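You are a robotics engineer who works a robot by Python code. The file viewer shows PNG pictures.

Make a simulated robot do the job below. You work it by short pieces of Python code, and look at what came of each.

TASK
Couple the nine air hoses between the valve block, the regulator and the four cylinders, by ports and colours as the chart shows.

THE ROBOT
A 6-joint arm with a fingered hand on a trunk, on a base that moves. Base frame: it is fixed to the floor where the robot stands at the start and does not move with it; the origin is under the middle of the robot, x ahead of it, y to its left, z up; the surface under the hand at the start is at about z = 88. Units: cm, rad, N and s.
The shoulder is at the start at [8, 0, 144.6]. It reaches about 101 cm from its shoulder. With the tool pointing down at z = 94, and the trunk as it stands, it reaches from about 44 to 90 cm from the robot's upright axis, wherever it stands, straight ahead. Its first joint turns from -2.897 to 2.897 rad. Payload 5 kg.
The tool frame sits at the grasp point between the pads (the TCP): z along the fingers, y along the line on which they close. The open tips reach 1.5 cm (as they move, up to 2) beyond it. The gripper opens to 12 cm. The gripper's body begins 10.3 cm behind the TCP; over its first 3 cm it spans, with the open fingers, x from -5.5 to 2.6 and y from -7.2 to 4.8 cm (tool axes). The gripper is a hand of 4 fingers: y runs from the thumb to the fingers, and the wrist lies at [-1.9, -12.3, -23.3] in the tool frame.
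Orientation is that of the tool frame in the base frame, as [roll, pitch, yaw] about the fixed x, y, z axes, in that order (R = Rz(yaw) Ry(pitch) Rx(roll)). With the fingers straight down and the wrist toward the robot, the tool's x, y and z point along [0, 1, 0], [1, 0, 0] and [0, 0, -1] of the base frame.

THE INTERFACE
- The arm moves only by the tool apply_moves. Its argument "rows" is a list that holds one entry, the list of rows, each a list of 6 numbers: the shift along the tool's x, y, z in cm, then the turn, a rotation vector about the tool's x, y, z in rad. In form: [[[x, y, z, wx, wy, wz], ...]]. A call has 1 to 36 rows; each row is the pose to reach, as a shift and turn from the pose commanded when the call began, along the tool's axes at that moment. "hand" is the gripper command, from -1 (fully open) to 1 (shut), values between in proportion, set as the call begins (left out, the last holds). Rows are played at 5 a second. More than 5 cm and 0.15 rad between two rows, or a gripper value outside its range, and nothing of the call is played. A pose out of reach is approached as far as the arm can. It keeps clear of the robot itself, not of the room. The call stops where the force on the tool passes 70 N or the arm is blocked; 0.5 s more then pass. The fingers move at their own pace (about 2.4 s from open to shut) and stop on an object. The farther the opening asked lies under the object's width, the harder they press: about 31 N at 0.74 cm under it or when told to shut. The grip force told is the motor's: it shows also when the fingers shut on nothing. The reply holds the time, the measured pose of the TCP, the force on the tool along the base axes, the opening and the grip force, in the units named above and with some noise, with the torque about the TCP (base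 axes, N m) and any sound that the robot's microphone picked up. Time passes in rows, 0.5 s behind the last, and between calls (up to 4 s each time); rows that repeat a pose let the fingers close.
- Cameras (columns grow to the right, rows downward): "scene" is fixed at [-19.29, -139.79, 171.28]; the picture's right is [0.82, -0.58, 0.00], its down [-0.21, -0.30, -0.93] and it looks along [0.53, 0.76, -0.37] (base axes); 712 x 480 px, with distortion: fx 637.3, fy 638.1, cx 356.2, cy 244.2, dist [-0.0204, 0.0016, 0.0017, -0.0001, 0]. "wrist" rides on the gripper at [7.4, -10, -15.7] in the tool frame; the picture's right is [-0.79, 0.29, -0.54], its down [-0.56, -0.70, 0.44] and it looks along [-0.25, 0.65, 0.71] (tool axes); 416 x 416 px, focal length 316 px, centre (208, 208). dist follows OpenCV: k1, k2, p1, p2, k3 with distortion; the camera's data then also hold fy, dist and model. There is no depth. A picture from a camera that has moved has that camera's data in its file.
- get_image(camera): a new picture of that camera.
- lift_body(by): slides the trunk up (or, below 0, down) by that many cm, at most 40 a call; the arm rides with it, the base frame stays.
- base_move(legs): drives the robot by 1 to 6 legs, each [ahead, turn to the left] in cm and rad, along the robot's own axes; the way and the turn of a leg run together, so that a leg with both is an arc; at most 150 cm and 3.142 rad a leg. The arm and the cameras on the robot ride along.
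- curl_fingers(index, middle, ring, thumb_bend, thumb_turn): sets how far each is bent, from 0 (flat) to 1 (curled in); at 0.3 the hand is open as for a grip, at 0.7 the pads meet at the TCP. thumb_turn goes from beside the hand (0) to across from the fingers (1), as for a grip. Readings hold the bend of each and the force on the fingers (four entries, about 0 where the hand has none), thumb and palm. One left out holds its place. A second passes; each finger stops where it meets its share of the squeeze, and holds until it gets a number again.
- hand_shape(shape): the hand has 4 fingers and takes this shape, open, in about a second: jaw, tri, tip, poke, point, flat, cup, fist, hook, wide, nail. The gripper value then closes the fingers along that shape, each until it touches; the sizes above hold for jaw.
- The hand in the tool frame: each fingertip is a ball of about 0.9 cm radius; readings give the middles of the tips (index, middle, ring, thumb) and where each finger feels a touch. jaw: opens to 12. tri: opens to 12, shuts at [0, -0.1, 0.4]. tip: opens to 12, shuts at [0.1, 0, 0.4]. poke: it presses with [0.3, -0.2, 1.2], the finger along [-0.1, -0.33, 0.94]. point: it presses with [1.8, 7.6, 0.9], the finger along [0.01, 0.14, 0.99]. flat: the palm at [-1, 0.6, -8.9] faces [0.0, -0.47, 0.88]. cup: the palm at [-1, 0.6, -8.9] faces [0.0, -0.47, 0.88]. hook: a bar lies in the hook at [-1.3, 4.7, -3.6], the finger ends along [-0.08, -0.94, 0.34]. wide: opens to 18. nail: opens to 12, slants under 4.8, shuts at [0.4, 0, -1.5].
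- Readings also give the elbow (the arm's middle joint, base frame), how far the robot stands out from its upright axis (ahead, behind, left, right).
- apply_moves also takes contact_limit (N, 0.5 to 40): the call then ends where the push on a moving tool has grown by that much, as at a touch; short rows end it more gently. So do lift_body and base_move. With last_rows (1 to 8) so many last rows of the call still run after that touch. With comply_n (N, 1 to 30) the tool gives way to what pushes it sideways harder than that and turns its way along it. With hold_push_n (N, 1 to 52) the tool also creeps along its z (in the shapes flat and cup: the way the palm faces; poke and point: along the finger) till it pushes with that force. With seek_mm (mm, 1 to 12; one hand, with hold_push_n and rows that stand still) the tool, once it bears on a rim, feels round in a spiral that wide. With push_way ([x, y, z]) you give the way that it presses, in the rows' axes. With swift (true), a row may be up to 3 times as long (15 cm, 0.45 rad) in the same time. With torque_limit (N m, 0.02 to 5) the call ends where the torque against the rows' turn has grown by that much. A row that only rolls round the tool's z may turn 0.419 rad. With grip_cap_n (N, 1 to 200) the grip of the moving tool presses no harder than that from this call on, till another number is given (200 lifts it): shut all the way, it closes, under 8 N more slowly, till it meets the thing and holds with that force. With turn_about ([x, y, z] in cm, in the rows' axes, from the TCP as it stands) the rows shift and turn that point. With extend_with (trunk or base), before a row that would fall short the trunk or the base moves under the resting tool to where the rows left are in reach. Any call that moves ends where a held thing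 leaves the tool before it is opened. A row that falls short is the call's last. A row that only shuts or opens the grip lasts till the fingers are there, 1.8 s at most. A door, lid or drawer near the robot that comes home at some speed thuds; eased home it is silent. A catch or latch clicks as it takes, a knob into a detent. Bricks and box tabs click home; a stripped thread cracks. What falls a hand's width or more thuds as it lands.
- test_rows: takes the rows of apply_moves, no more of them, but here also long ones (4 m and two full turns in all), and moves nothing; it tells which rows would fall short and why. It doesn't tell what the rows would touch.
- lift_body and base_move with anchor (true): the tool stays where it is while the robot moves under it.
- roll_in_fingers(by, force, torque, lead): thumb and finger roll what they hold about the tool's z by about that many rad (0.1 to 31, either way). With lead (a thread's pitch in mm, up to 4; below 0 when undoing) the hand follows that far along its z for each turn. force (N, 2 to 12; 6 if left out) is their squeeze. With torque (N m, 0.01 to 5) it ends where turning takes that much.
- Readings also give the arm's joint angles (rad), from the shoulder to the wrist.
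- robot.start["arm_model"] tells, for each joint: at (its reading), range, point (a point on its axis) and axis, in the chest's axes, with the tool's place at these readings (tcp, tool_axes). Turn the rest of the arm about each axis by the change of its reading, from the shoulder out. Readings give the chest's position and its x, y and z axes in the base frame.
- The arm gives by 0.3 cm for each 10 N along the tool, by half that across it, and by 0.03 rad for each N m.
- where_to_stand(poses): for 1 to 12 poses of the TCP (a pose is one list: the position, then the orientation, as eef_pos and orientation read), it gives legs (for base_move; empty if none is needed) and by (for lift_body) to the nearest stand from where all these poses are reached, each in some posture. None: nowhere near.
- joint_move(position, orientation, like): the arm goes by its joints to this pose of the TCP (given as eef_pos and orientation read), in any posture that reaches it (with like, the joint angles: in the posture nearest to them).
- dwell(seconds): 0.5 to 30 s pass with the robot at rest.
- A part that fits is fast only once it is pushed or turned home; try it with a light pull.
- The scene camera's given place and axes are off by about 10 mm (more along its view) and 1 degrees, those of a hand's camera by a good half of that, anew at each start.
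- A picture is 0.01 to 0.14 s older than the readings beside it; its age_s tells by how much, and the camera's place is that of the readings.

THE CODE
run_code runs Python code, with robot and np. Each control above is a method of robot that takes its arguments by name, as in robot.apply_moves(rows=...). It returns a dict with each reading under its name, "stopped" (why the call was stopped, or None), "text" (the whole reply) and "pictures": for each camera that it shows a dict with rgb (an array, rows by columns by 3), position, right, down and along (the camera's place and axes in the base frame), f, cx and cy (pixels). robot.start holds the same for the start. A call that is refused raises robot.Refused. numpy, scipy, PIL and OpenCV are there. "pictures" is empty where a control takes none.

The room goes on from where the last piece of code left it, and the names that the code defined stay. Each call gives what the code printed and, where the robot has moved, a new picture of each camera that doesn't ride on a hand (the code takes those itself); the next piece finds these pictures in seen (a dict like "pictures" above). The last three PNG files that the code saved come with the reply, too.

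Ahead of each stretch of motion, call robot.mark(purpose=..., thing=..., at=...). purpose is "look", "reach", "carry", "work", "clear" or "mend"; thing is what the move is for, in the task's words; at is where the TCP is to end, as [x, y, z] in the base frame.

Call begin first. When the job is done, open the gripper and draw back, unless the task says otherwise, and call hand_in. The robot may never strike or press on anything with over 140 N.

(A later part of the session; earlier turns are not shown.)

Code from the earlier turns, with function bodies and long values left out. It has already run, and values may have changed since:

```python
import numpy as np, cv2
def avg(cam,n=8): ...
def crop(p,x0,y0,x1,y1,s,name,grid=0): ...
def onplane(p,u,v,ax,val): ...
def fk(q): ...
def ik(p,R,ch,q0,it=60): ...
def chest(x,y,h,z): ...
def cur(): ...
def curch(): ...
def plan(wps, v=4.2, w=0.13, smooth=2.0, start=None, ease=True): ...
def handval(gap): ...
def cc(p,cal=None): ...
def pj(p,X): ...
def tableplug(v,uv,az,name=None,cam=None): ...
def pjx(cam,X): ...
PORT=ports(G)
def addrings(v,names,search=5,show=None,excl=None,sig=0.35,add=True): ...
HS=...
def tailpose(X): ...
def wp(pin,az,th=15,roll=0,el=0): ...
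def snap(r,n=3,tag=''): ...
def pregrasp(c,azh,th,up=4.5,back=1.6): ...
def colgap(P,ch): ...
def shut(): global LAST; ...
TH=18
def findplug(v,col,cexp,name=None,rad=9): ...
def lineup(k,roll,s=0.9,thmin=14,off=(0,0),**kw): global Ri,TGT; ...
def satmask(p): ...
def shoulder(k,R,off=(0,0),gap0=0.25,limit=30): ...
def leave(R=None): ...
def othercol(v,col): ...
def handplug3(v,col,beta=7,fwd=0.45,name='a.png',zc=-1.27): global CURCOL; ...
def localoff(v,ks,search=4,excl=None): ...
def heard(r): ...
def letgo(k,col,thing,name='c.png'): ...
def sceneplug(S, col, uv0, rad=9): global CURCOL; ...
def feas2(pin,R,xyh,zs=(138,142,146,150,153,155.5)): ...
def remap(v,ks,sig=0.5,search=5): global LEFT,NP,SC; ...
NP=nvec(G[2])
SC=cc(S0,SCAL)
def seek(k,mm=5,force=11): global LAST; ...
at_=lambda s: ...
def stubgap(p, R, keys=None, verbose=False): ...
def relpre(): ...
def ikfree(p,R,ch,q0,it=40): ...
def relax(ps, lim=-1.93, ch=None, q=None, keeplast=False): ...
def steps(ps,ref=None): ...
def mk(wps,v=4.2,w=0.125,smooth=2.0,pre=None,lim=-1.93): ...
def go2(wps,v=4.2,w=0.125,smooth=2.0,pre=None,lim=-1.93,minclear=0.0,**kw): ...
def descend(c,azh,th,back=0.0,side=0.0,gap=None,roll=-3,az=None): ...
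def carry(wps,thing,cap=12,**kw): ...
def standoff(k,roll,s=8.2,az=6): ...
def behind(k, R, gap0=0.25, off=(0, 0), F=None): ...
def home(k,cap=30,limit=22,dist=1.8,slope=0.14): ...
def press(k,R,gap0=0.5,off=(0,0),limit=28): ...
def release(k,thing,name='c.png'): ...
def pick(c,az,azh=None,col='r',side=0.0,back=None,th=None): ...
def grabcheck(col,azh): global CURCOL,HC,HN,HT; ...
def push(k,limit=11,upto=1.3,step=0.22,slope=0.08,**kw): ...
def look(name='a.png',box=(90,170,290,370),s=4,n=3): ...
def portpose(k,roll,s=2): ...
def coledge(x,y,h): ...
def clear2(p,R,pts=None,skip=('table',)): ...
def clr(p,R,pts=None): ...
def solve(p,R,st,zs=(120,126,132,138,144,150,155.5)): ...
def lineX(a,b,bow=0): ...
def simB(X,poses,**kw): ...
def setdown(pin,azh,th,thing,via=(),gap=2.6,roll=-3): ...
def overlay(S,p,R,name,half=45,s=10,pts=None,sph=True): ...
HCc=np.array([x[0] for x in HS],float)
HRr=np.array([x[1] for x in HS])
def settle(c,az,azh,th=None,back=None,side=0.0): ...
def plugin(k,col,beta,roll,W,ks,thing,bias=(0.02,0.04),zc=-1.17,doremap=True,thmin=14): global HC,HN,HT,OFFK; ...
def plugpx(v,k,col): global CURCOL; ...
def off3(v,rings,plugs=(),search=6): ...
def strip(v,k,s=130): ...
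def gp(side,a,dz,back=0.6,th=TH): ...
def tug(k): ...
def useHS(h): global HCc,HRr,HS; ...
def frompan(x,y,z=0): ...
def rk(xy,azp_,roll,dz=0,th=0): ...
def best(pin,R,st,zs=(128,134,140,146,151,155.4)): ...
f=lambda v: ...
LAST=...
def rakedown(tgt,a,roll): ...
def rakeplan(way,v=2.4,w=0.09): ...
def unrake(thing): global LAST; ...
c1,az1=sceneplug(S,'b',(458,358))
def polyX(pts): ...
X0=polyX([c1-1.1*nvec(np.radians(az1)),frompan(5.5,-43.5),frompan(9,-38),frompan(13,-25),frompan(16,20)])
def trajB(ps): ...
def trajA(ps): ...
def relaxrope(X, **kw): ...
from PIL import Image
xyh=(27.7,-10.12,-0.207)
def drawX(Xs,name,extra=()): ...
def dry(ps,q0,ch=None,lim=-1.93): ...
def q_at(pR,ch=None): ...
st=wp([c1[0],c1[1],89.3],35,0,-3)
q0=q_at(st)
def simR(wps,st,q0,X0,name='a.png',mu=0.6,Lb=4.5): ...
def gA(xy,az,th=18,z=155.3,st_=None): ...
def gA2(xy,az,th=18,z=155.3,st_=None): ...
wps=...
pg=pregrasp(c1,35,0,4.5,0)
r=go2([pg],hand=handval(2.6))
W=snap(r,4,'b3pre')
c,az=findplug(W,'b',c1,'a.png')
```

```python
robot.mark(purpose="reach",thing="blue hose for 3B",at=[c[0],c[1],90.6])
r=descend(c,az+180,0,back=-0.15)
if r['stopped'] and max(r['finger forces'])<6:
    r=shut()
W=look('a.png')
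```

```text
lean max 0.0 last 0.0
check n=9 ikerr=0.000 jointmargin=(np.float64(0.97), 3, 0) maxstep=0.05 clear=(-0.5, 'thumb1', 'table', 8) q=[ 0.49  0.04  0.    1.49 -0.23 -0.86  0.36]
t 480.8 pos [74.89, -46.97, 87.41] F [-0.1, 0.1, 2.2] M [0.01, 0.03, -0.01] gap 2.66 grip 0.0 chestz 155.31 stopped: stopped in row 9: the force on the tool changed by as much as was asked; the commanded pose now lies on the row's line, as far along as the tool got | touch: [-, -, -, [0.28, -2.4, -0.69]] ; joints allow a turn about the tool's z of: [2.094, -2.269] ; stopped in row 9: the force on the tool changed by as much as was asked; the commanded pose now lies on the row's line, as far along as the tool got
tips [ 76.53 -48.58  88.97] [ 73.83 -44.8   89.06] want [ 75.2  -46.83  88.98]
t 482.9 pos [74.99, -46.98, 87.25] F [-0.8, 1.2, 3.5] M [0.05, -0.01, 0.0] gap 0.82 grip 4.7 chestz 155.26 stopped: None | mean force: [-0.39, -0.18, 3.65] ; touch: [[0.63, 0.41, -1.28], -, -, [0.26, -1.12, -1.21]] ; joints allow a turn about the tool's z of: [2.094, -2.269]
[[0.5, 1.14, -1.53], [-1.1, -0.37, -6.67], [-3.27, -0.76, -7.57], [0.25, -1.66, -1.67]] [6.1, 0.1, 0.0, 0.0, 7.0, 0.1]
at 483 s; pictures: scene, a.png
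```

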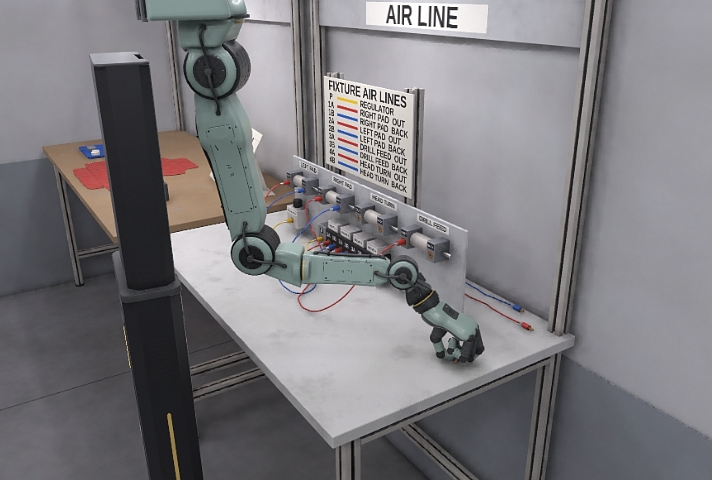

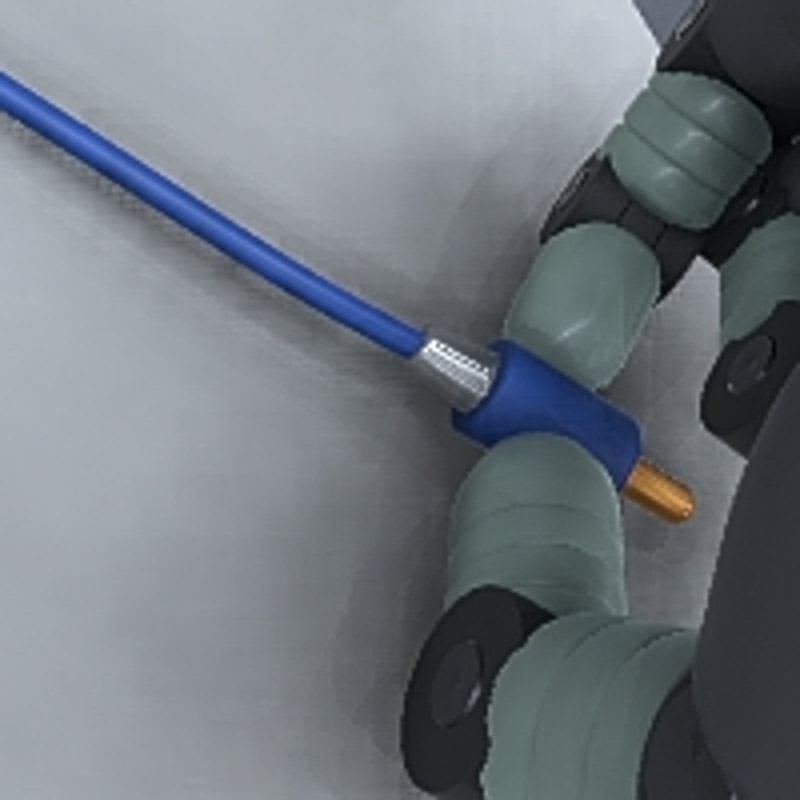

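```python
r=carry([wp([70,-48,94],35,0,-3),wp([52,-50.5,101],48,0,-3),wp([41,-52,105],56,0,-3)],"blue hose for 3B")
W=look('b.png',box=(0,0,416,416),s=2)
S=avg('scene',6); crop(S,330,240,600,420,4,'a.png')
```

```text
lean max 0.0 last 0.0
check n=12 ikerr=0.000 jointmargin=(np.float64(0.32), 5, 11) maxstep=0.18 clear=(0.4, 'thumb1', 'table', 0) q=[ 1.55 -0.01  0.    2.05  0.64 -1.69 -0.97]
stub (13.6, 'DFo', 'hose', 'cam')
t 485.9 pos [41.17, -52.6, 104.05] F [-0.7, 0.2, 0.1] M [-0.02, -0.01, 0.02] gap 0.66 grip 11.8 chestz 155.27 stopped: None | touch: [[0.61, 0.41, -1.43], -, -, [0.32, -0.93, -1.48]] ; joints allow a turn about the tool's z of: [2.269, -0.524]
at 486 s; pictures: scene, b.png, a.png
```

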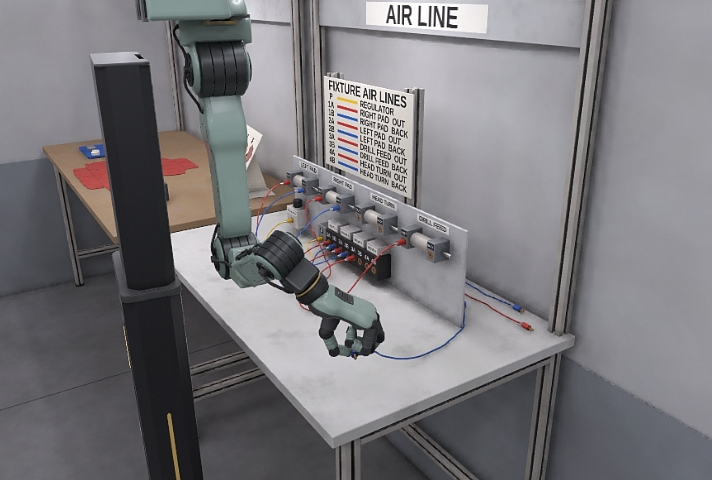

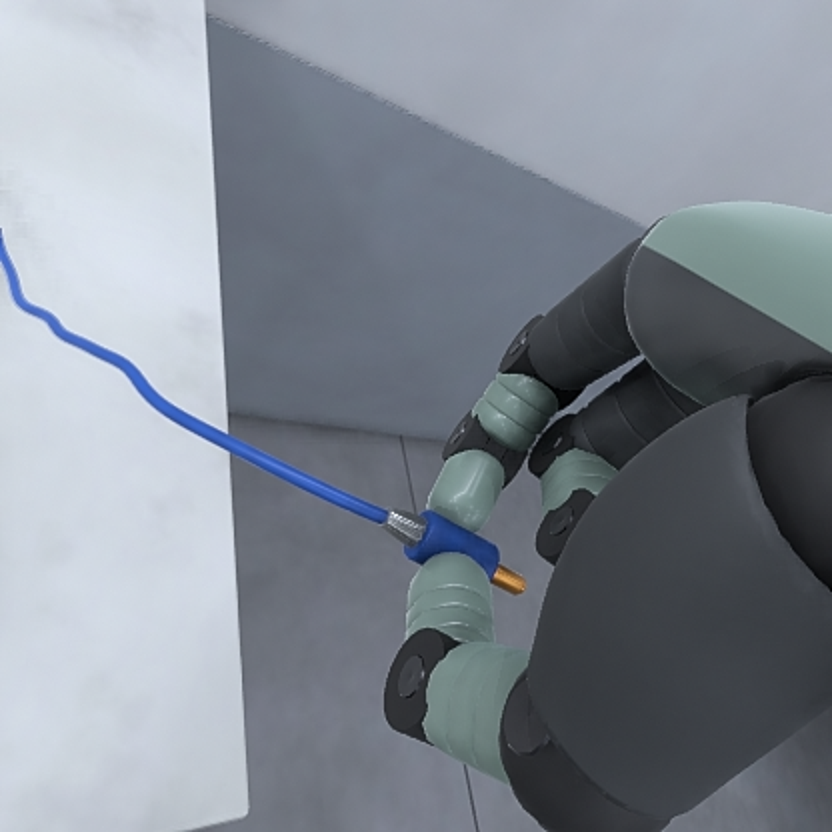

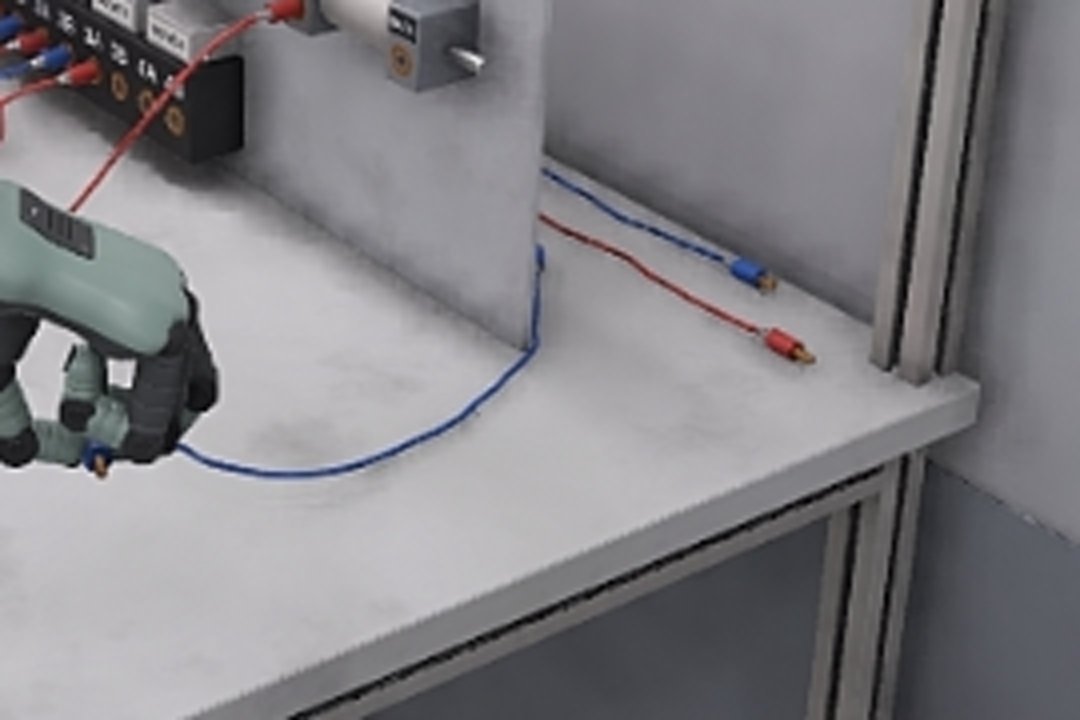

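```python
print(onplane(SC,465,304.3,2,88.7))
wps=[wp([20,-55,112],68,0,-3)]
robot.mark(purpose="carry",thing="blue hose for 3B",at=list(wps[-1][0]))
r=go2(wps,v=2.4,contact_limit=5)
S=avg('scene',6); crop(S,270,240,600,460,3,'a.png')
```

```text
[ 95.31 -28.18  88.7 ]
lean max 0.25 last 0.25
check n=11 ikerr=0.000 jointmargin=(np.float64(0.07), 5, 6) maxstep=0.06 clear=(17.0, 'thumb1', 'table', 0) q=[ 2.03  0.24  0.    1.92  0.86 -1.93 -1.35]
stub (45.2, 'DFo', 'hose', 'cam')
t 495.7 pos [19.95, -55.89, 110.83] F [-0.3, 0.5, -0.9] M [0.01, -0.02, 0.02] gap 0.51 grip 11.8 chestz 155.27 stopped: None | touch: [[0.44, 0.48, -1.26], -, -, [0.37, -0.95, -1.36]] ; joints allow a turn about the tool's z of: [2.793, 0.0]
at 496 s; pictures: scene, a.png
```

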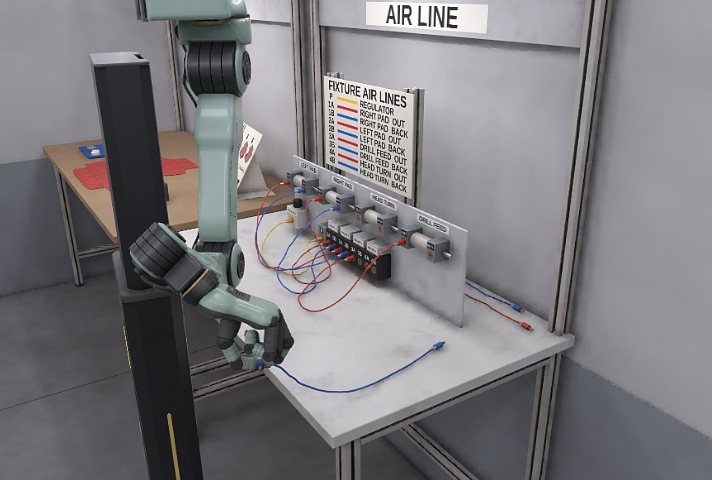

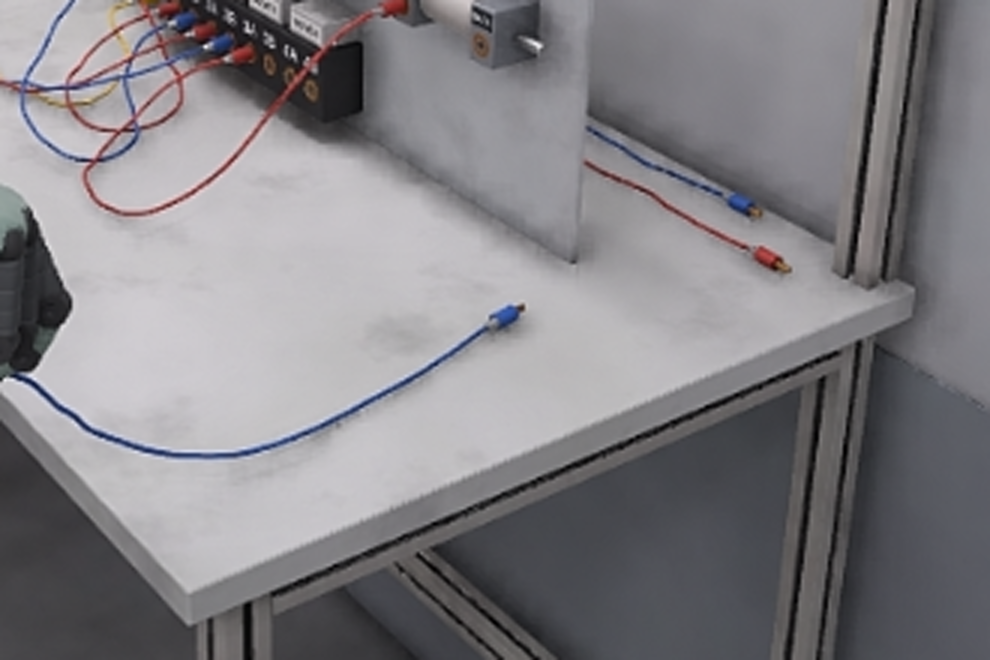

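```python
cf,azf=sceneplug(S,'b',(438.5,345))
W=look('b.png'); print(LAST['fingertips'],LAST['finger forces'])
wps=[wp([72,-47.5,93],35,0,-3),wp([50,-50,102],50,0,-3),wp([20,-55,112],68,0,-3)]
ps,q=dry(plan(wps,start=st),q0)
XA={}
for Lb in(4.5,7):
    X,t=ropesim2(X0,trajB(ps),Lb=Lb,dt=0.004 if Lb<5 else 0.002); XA[Lb]=X; print(Lb,tailpose(X))
im=np.clip(S['rgb'],0,255).astype(np.uint8).copy(); im=cv2.resize(im,None,fx=3,fy=3,interpolation=cv2.INTER_CUBIC)
for Lb,col in((4.5,(255,0,0)),(7,(0,200,0))):
    for u,v in pjx(SC,XA[Lb]): cv2.circle(im,(int(u*3+1),int(v*3+1)),2,col,-1)
Image.fromarray(im[900:1380,660:1560]).save('a.png')
```

```text
scene plug [ 74.87 -40.13] az 8 cost 7.1
[[0.63, 1.05, -1.44], [-1.11, -0.28, -7.04], [-3.27, -0.49, -7.78], [0.29, -1.59, -1.67]] [9.7, 0.0, 0.1, 0.0, 9.9, 0.1]
lean max 0.25 last 0.25
n 16 err 0.0 margin 0.08 colgap 7.1 clr 7.0 elbow z 114.4 q3max 2.08 steps [4.17 0.06]
4.5 (array([ 71.8, -40.5,  88.3]), 13)
7 (array([ 72.4, -40. ,  88.3]), 12)
at 496 s; pictures: b.png, a.png
```

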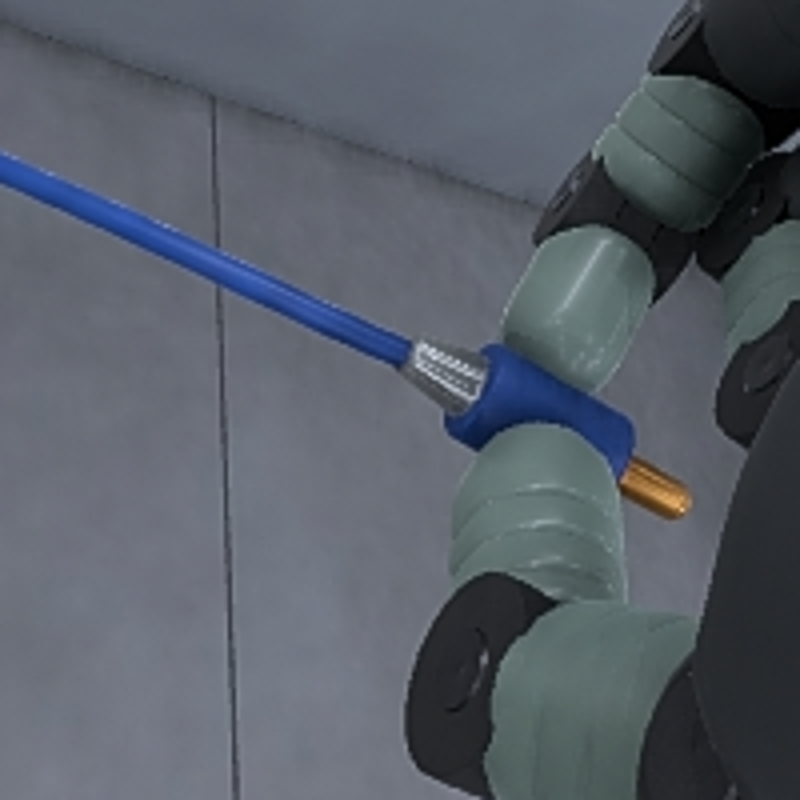

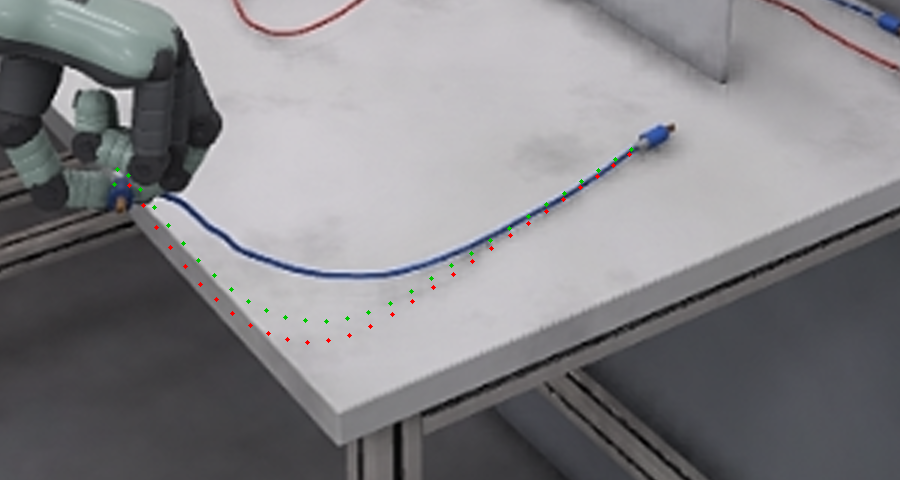

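```python
ps0=ps
im=np.clip(S['rgb'],0,255).astype(np.uint8).copy(); im=cv2.resize(im,None,fx=3,fy=3,interpolation=cv2.INTER_CUBIC)
XA={}
for (Lb,tm),col in(((6,12),(255,0,0)),((9,8),(0,200,0))):
    kw=dict(Lb=Lb,tailm=tm,dt=0.002); X,t=ropesim2(X0,trajB(ps0),**kw); XA[Lb,tm]=X; print(Lb,tm,tailpose(X))
    for u,v in pjx(SC,X): cv2.circle(im,(int(u*3+1),int(v*3+1)),2,col,-1)
Image.fromarray(im[900:1380,660:1560]).save('b.png')
qn=np.array(LAST['joint angles'])
wps=[wp([40,-43,112],118,0,-3),wp([52,-29,103],145,0,-3),wp([61,-27,94],148,0,-3),wp([69,-33,90.3],142,0,-3)]
ps,q=dry(plan(wps),qn); Xs=[]
for (Lb,tm),X in XA.items():
    kw=dict(Lb=Lb,tailm=tm,dt=0.002); X,t=ropesim2(X,trajB(ps),**kw); Y=relaxrope(X,**kw); Xs+=[X,Y]; print('far',tailpose(Y),'near',tailpose(Y[::-1]))
drawX(Xs,'a.png',[p for p,R in ps])
```

```text
6 12 (array([ 73.6, -40. ,  88.3]), 12)
9 8 (array([ 73.4, -39.4,  88.3]), 11)
lean max 0.66 last 0.0
n 20 err 0.0 margin 0.08 colgap 6.7 clr 8.2 elbow z 114.4 q3max 2.38 steps [4.25 0.16]
far (array([ 73.7, -40. ,  88.3]), 12) near (array([ 68.5, -32.2,  88.3]), -23)
far (array([ 73.9, -39.3,  88.3]), 15) near (array([ 68.5, -31.9,  88.3]), -25)
at 496 s; pictures: b.png, a.png
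```

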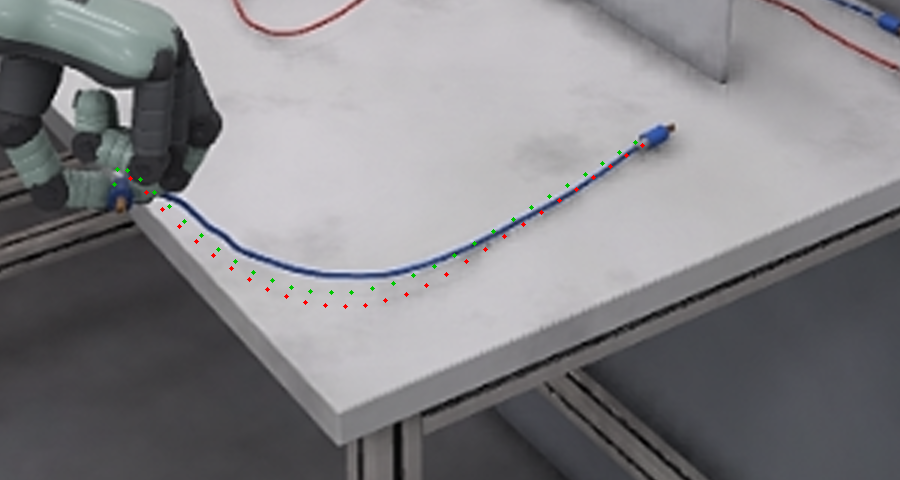

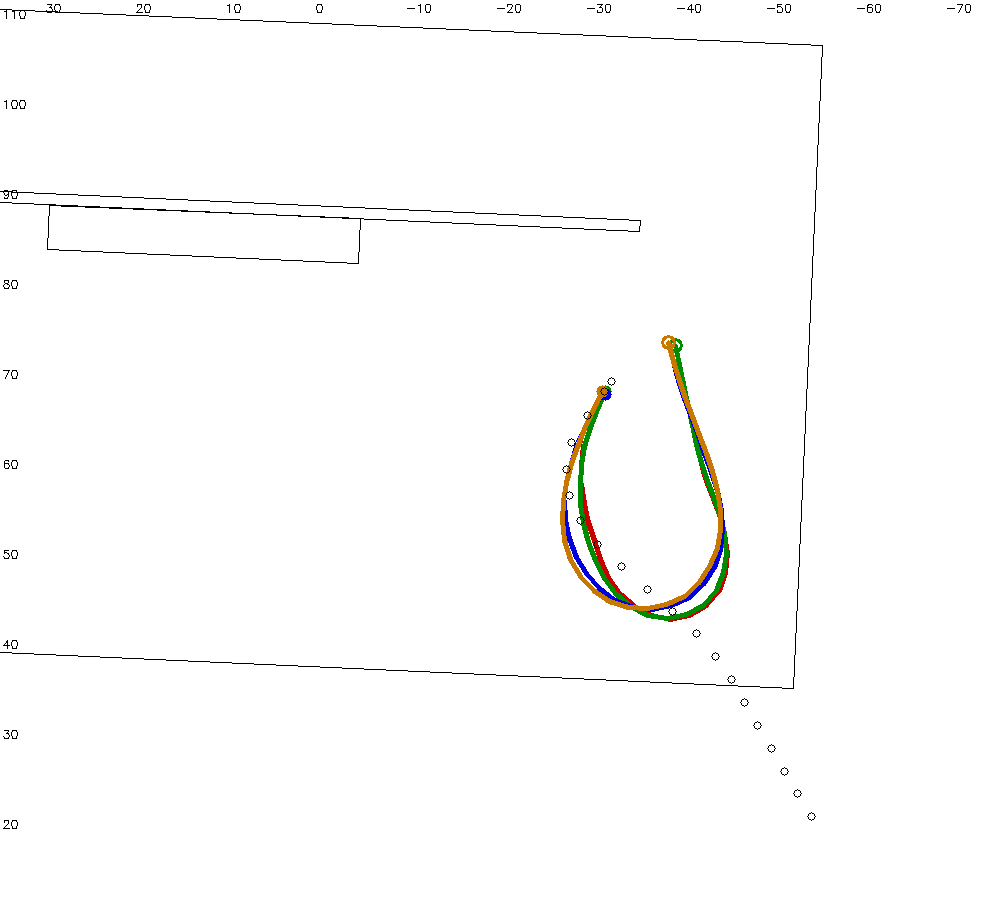

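```python
r=setdown([69.3,-33],145,0,"blue hose for 3B",via=[wp([41,-44,109],116,0,-3),wp([53,-30,101],143,0,-3),wp([62,-28,93.5],147,0,-3)])
S=avg('scene',6); crop(S,270,240,600,460,3,'a.png')
W=look('b.png',box=(0,0,416,416),s=2)
```

```text
lean max 0.53 last 0.0
check n=20 ikerr=0.000 jointmargin=(np.float64(0.08), 5, 1) maxstep=0.15 clear=(1.0, 'thumb1', 'table', 19) q=[ 0.67  0.15  0.    1.4   0.68 -1.72 -1.79]
stub (10.0, 'DFo', 'hose', 'palm2')
t 500.1 pos [69.94, -33.08, 88.1] F [-0.8, -1.4, -0.7] M [0.0, 0.01, 0.02] gap 0.56 grip 11.5 chestz 155.28 stopped: None | touch: [[0.46, 0.44, -1.19], -, -, [0.36, -0.88, -1.5]] ; joints allow a turn about the tool's z of: [3.665, -0.873]
t 501.6 pos [69.71, -33.02, 87.57] F [-0.3, 0.4, 0.6] M [-0.01, 0.0, -0.01] gap 0.63 grip 12.1 chestz 155.27 stopped: stopped in row 4: the force on the tool changed by as much as was asked; the commanded pose now lies on the row's line, as far along as the tool got | touch: [[0.44, 0.44, -1.16], -, -, [0.4, -0.94, -1.4]] ; joints allow a turn about the tool's z of: [3.665, -0.873] ; stopped in row 4: the force on the tool changed by as much as was asked; the commanded pose now lies on the row's line, as far along as the tool got
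lean max 0.0 last 0.0
t 503.8 pos [69.52, -33.1, 91.63] F [-0.4, -0.8, 0.5] M [0.01, -0.02, 0.02] gap 2.85 grip 0.0 chestz 155.27 stopped: None | joints allow a turn about the tool's z of: [3.316, -0.524]
at 504 s; pictures: scene, a.png, b.png
```

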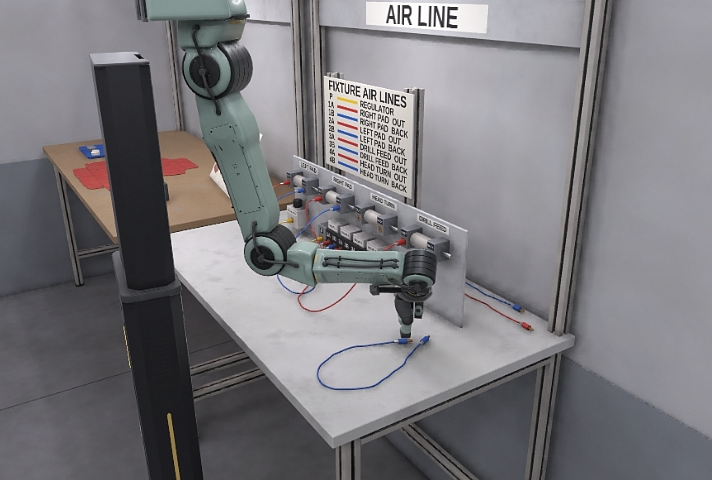

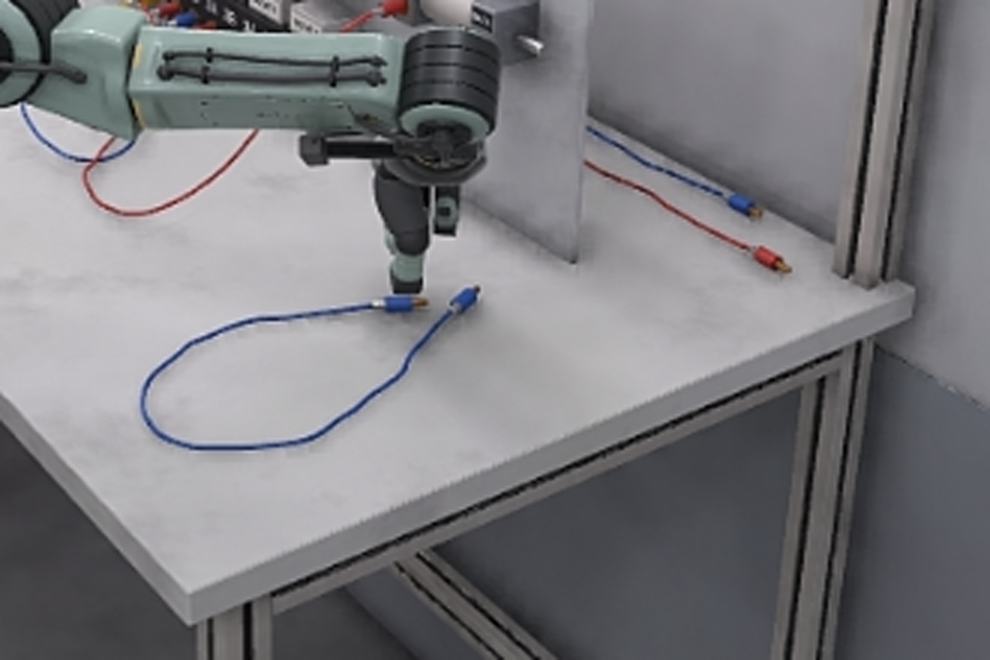

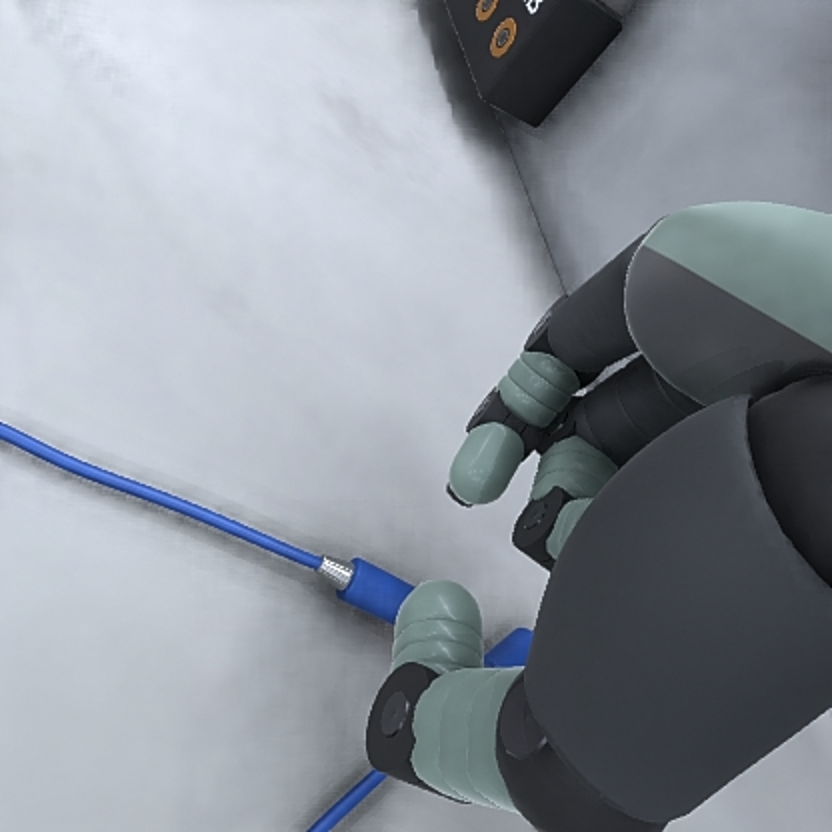

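```python
cn,azn=sceneplug(S,'b',(403,341)); cf,azf=sceneplug(S,'b',(424.5,340))
CURCOL='b'; c_,az_=tableplug(W,pj(cc(W),cn)[0],azn,None)
print([(a,gA2(cn,a)) for a in(azn-8,azn,azn+8)]); print([(a,gA2(cf,a)) for a in(azf-8,azf,azf+8)])
```

```text
scene plug [ 69.   -33.51] az -31 cost 7.5
scene plug [ 73.94 -36.16] az 19 cost 8.7
plug [ 69.12 -33.27  88.77] az -30.3 err 0.098
[(np.float64(-38.94941750650952), (0.26, 1.9, (-0.2, 'DFo', 'hose', 'wrist'))), (np.float64(-30.94941750650952), (0.37, 3.4, (1.0, 'DFo', 'hose', 'wrist'))), (np.float64(-22.94941750650952), (0.24, 4.9, (2.7, 'DFo', 'hose', 'wrist')))]
[(np.float64(10.833878450667981), (0.23, 6.3, (5.2, 'DFo', 'hose', 'cam'))), (np.float64(18.83387845066798), (0.23, 7.8, (5.6, 'DFo', 'hose', 'cam'))), (np.float64(26.83387845066798), (0.28, 9.3, (6.1, 'DFo', 'hose', 'cam')))]
at 504 s; pictures: none, as the robot has not moved
```

```python
pg=pregrasp(c_,-27,TH,4.5,1.5)
wps=[wp([72,-39,95],90,4,-3),wp([73,-40,95],20,12,-3),pg]
ps,q=dry(plan(wps),np.array(LAST['joint angles']))
ch=curch(); q=np.array(LAST['joint angles']); cg=[]
for p,R in ps: q,e,P=ik(p,R,ch,q); cg.append(colgap(P,ch))
if min(cg)>7:
    robot.mark(purpose="reach",thing="blue hose for 3B",at=list(pg[0]))
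    r=go2(wps,hand=handval(2.6))
    W=snap(r,4,'b3preA'); CURCOL='b'; c,az=tableplug(W,pj(cc(W),c_)[0],az_,'a.png')
```

```text
lean max 0.0 last 0.0
n 25 err 0.0 margin 0.23 colgap 8.6 clr 6.4 elbow z 114.4 q3max 1.88 steps [1.66 0.13]
lean max 0.0 last 0.0
check n=26 ikerr=0.000 jointmargin=(np.float64(0.23), 5, 0) maxstep=0.21 clear=(4.2, 'thumb1', 'table', 25) q=[-0.06 -0.21  0.    1.83 -0.76 -1.58  1.97]
stub (4.1, 'DFo', 'hose', 'cam')
t 509.4 pos [66.84, -31.83, 91.69] F [0.1, 0.1, 1.0] M [-0.03, 0.0, 0.01] gap 2.85 grip 0.0 chestz 155.27 stopped: None | joints allow a turn about the tool's z of: [0.873, -0.175]
plug [ 69.18 -33.1   88.77] az -30.3 err 0.095
at 509 s; pictures: scene, a.png
```

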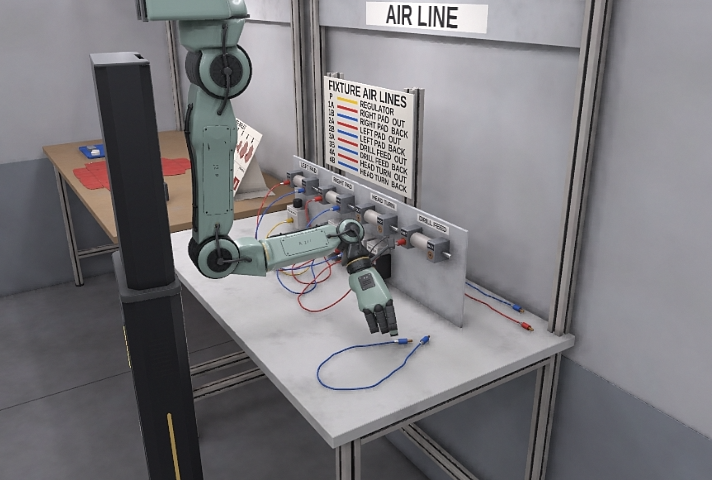

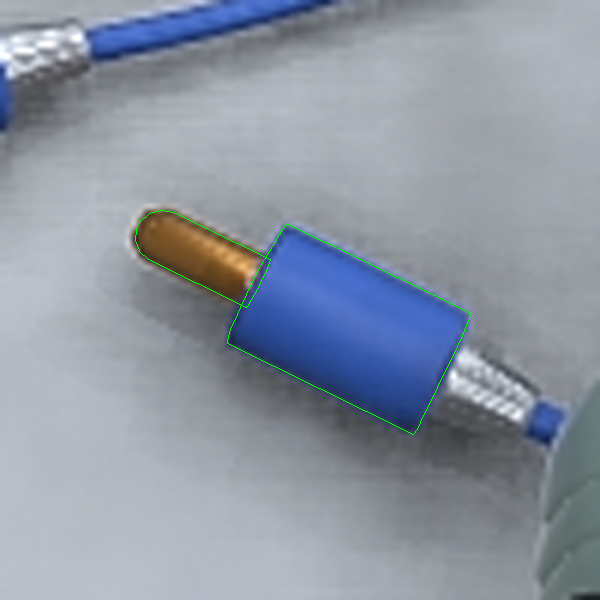

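```python
robot.mark(purpose="reach",thing="blue hose for 3B",at=[c[0],c[1],87.5])
r=pick(c,az,azh=az+1,col='b')
ok=False
if r['stopped'] and max(r['finger forces'])<6:
    ok=grabcheck('b',az+1)
print(ok)
```

```text
lean max 0.0 last 0.0
check n=10 ikerr=0.000 jointmargin=(np.float64(0.44), 5, 0) maxstep=0.05 clear=(-0.6, 'thumb1', 'table', 9) q=[-0.04 -0.12  0.    1.61 -0.76 -1.5   2.08]
t 512.5 pos [68.98, -32.88, 87.61] F [0.1, -0.6, 0.0] M [0.03, 0.01, 0.0] gap 2.85 grip 0.0 chestz 155.27 stopped: stopped in row 9: the force on the tool changed by as much as was asked; the commanded pose now lies on the row's line, as far along as the tool got | touch: [-, -, -, [-0.27, -2.61, -0.73]] ; joints allow a turn about the tool's z of: [1.222, -0.698] ; stopped in row 9: the force on the tool changed by as much as was asked; the commanded pose now lies on the row's line, as far along as the tool got
tips [ 67.67 -35.04  89.17] [ 69.78 -30.87  89.21] want [ 68.77 -32.86  88.98]
t 515.1 pos [68.92, -32.9, 87.55] F [0.1, -0.4, 3.0] M [0.04, 0.01, -0.04] gap 0.8 grip 5.3 chestz 155.27 stopped: None | mean force: [0.02, -0.08, 4.69] ; touch: [[0.35, 0.38, -1.32], -, -, [0.08, -1.1, -1.27]] ; joints allow a turn about the tool's z of: [1.222, -0.698]
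[[0.55, 1.12, -1.41], [-1.03, -0.39, -6.7], [-3.35, -0.55, -7.63], [0.25, -1.59, -1.71]] [4.8, 0.0, 0.0, 0.0, 4.9, 0.0]
in hand: beta 3 centre [ 0.65 -0.28 -1.1 ] theta 20.1 yaw -1.6 tip [ 2.96 -0.35 -0.25] err 0.127
plug [ 69.22 -32.89  88.77] az -26.4 err 0.128
table fit in tool [ 0.7  -0.41 -1.3 ] [ 0.95 -0.05  0.3 ]
True
at 515 s; pictures: scene, c.png
```

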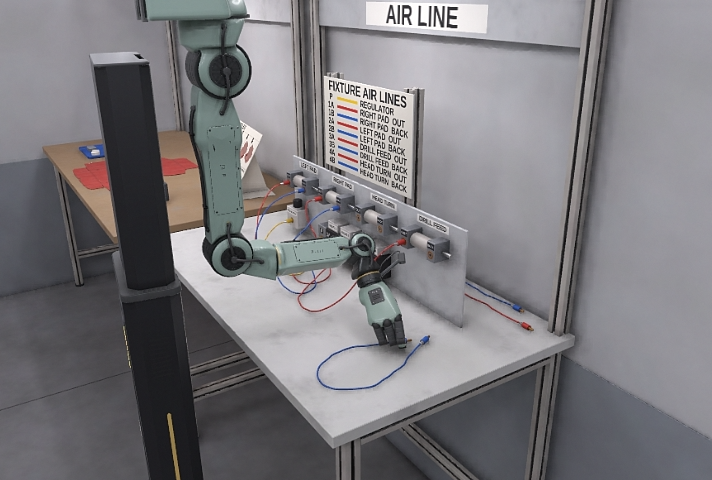

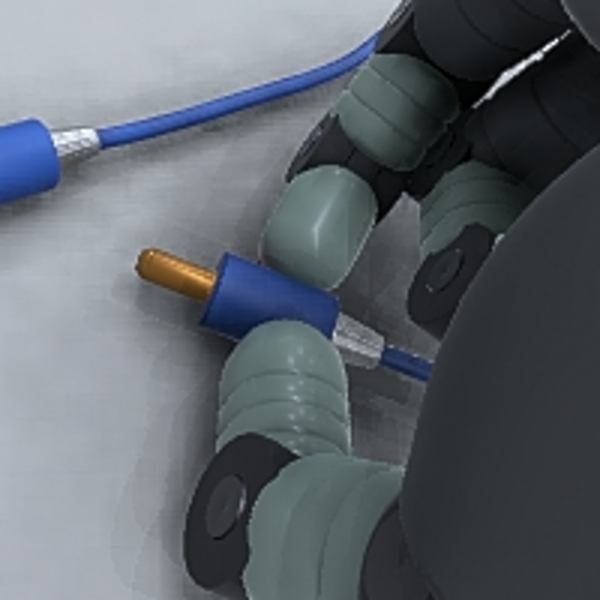

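```python
S=avg('scene',6); crop(S,270,220,430,340,6,'b.png',grid=10)
def onvert(uv,a,b):
    o=np.array(SC['position'] if isinstance(SC,dict) else SC[0]); d=onplane(SC,*uv,2,0)-o; n=np.cross(np.r_[b[:2],0]-np.r_[a[:2],0],[0,0,1]); return o+d*((np.r_[a[:2],0]-o)@n)/(d@n)
a=PORT['DFo']-5*NP; b=onplane(SC,322,310,2,88.3); print(a,b)
RED=np.array([onvert(uv,a,b) for uv in[(390,247),(375,259),(360,279),(345,297),(335,305),(322,310)]]); print(RED.round(1))
def hosegap(ps,H):
    Hd=np.vstack([np.linspace(a,b,6) for a,b in zip(H[:-1],H[1:])]); o=[]
    for i,(p,R) in enumerate(ps):
        C=p+HCc@R.T; D=np.linalg.norm(C[:,None]-Hd[None],axis=2)-HRr[:,None]-0.2; j=np.unravel_index(D.argmin(),D.shape); o.append((round(float(D.min()),1),i,HS[j[0]][2]))
    return min(o)
p,R=cur()
wps=[(p+[0,0,3.5],R),wp([67,-27,100],-28,16,0),wp([68,-12,102],-18,14,12),wp([72,1,98.5],-3,15,28),standoff('3B',33,az=3)]
ps,q=dry(plan(wps),np.array(LAST['joint angles'])); print(hosegap(ps,RED),min(stubgap(*x)[0] for x in ps))
X=polyX([frompan(0,0)]*0+[onplane(SC,*uv,2,88.3) for uv in[(399,341),(375,345),(352,347),(333,355),(319,371),(322,384),(340,389),(372,386),(390,374),(405,362),(412,351),(421,343),(430,336)]])
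print(X[[0,-1]])
XB=X.copy(); Xs=[X]
for kw in(dict(Lb=6,tailm=12,dt=0.002),dict(Lb=9,tailm=8,dt=0.002)):
    Y,t=ropesim2(X,trajA(ps+[portpose('3B',33,1.2)]*2),**kw); Xs.append(Y); print(tailpose(Y))
drawX(Xs+[RED],'a.png',[p for p,R in ps])
```

```text
[ 77.13 -17.03 107.1 ] [62.21 -6.93 88.3 ]
[[ 77.5 -17.3 106.5]
 [ 74.2 -15.1 103.2]
 [ 70.9 -12.8  97.4]
 [ 67.5 -10.5  92.1]
 [ 65.2  -8.9  89.8]
 [ 62.2  -6.9  88.3]]
lean max 0.09 last 0.0
n 13 err 0.0 margin 0.08 colgap 8.3 clr 3.8 elbow z 114.4 q3max 2.21 steps [4.19 0.1 ]
(2.7, 8, 'indexD') (2.6, 'DFo', 'hose', 'thumb2')
[[ 68.88 -32.15  88.3 ]
 [ 73.54 -35.84  88.3 ]]
(array([ 73.7, -35.8,  88.3]), 24)
(array([ 73.8, -35.7,  88.3]), -1)
at 515 s; pictures: b.png, a.png
```

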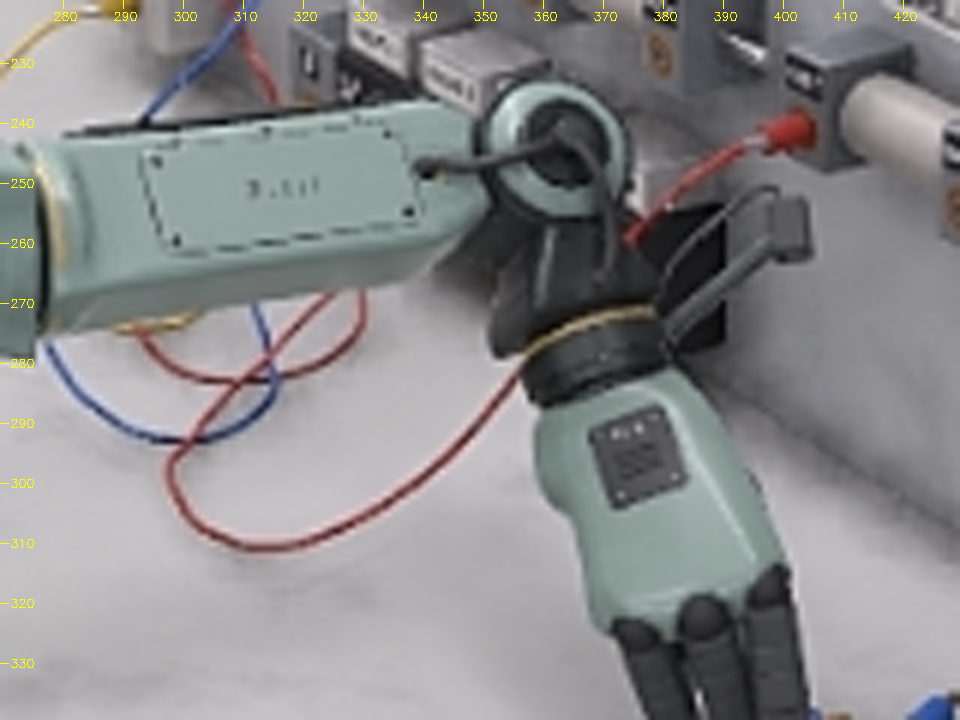

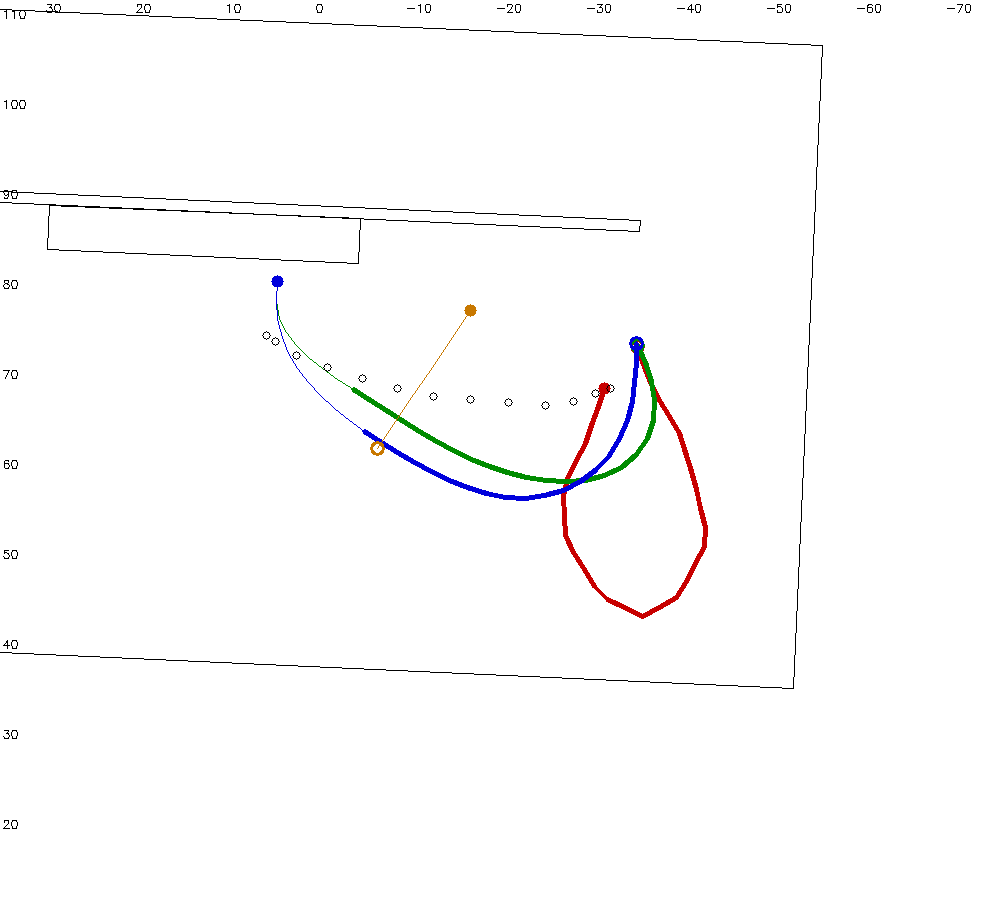

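```python
r=carry(wps[1:],"blue hose to 3B")
W=snap(r,6,'3Bstand'); CURCOL='b'; handplug3(W,'b',6,zc=-1.17)
addrings(W,['3B','4A','4B'],show='b.png',add=False)
```

```text
lean max 0.09 last 0.0
check n=14 ikerr=0.000 jointmargin=(np.float64(0.08), 5, 6) maxstep=0.14 clear=(0.7, 'thumb1', 'table', 0) q=[-0.66 -0.08  0.    1.88 -0.17 -1.63  2.11]
stub (2.7, 'DFo', 'hose', 'thumb2')
t 518.4 pos [74.64, 5.39, 92.91] F [0.4, -0.5, 0.0] M [-0.01, -0.01, 0.0] gap 0.62 grip 12.9 chestz 155.28 stopped: None | touch: [[0.43, 0.41, -1.27], -, -, [0.39, -0.79, -1.32]] ; joints allow a turn about the tool's z of: [1.222, -0.698]
in hand: beta 6 centre [ 0.72 -0.33 -1.07] theta 17.8 yaw -4.2 tip [ 3.06 -0.51 -0.32] err 0.157
3B [ 88.57 198.38] d [0.01 0.08] amp [0.84] e 0.154 1.0
4A [126.73 139.16] d [ 0.01 -0.08] amp [0.83] e 0.153 1.0
4B [159.92  87.67] d [-0.02 -0.15] amp [0.81] e 0.143 1.0
at 519 s; pictures: scene, a.png, b.png
```

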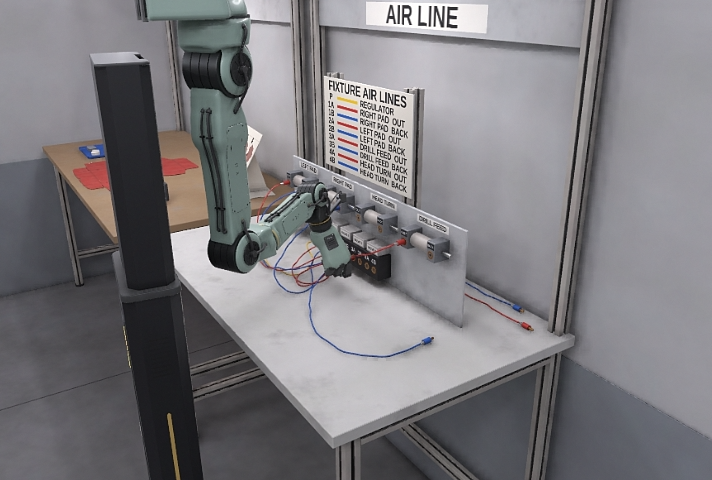

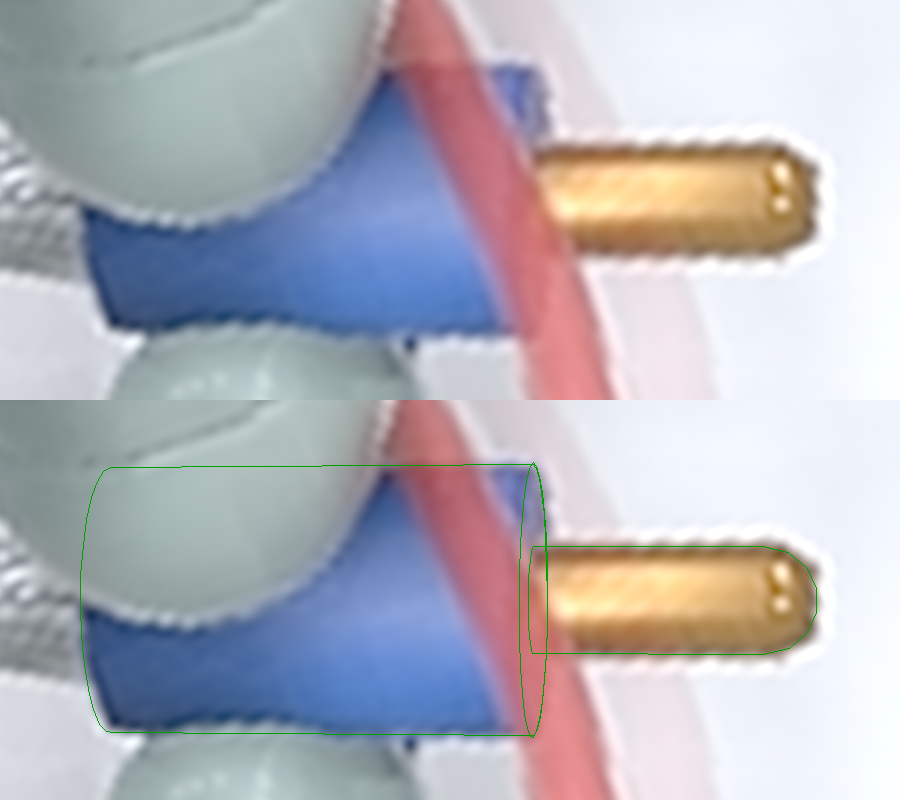

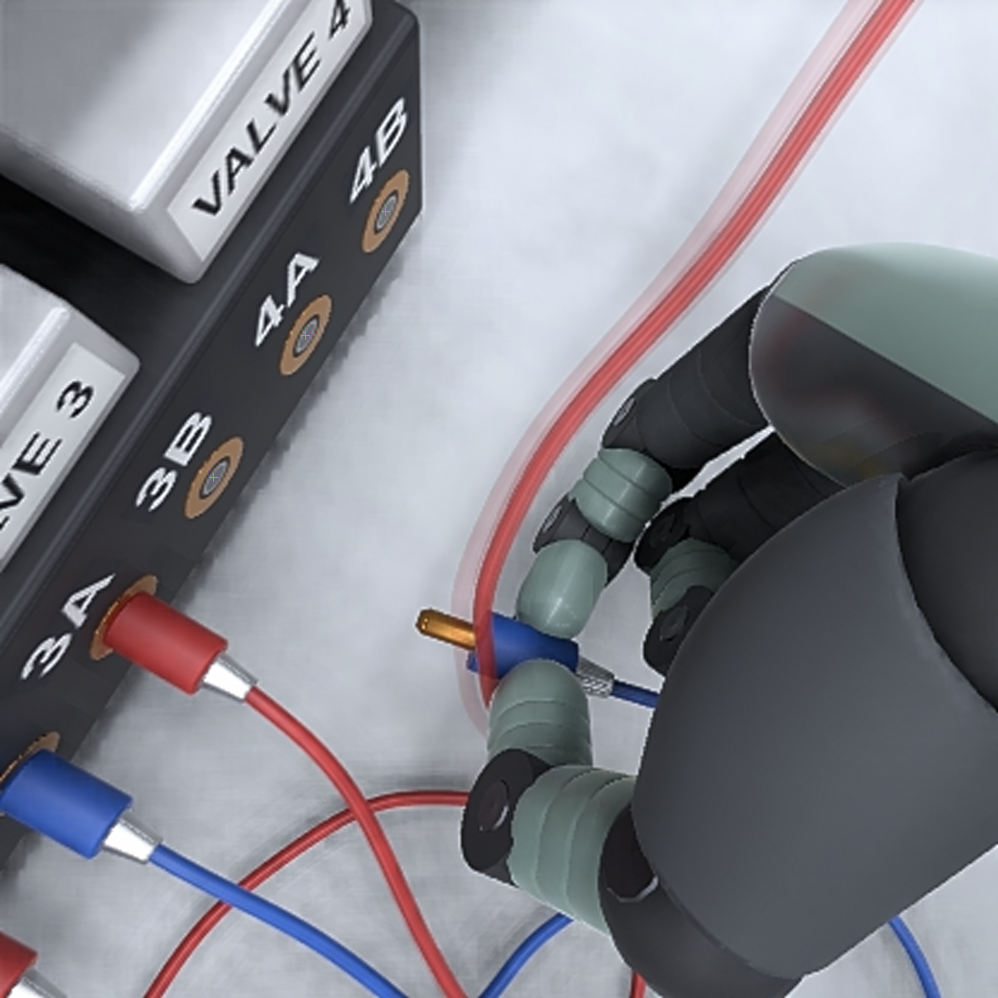

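```python
S=avg('scene',8); crop(S,270,210,430,330,7,'a.png',grid=10)
W=look('b.png',box=(0,0,416,416),s=2.4,n=4)
```

```text
at 519 s; pictures: a.png, b.png
```

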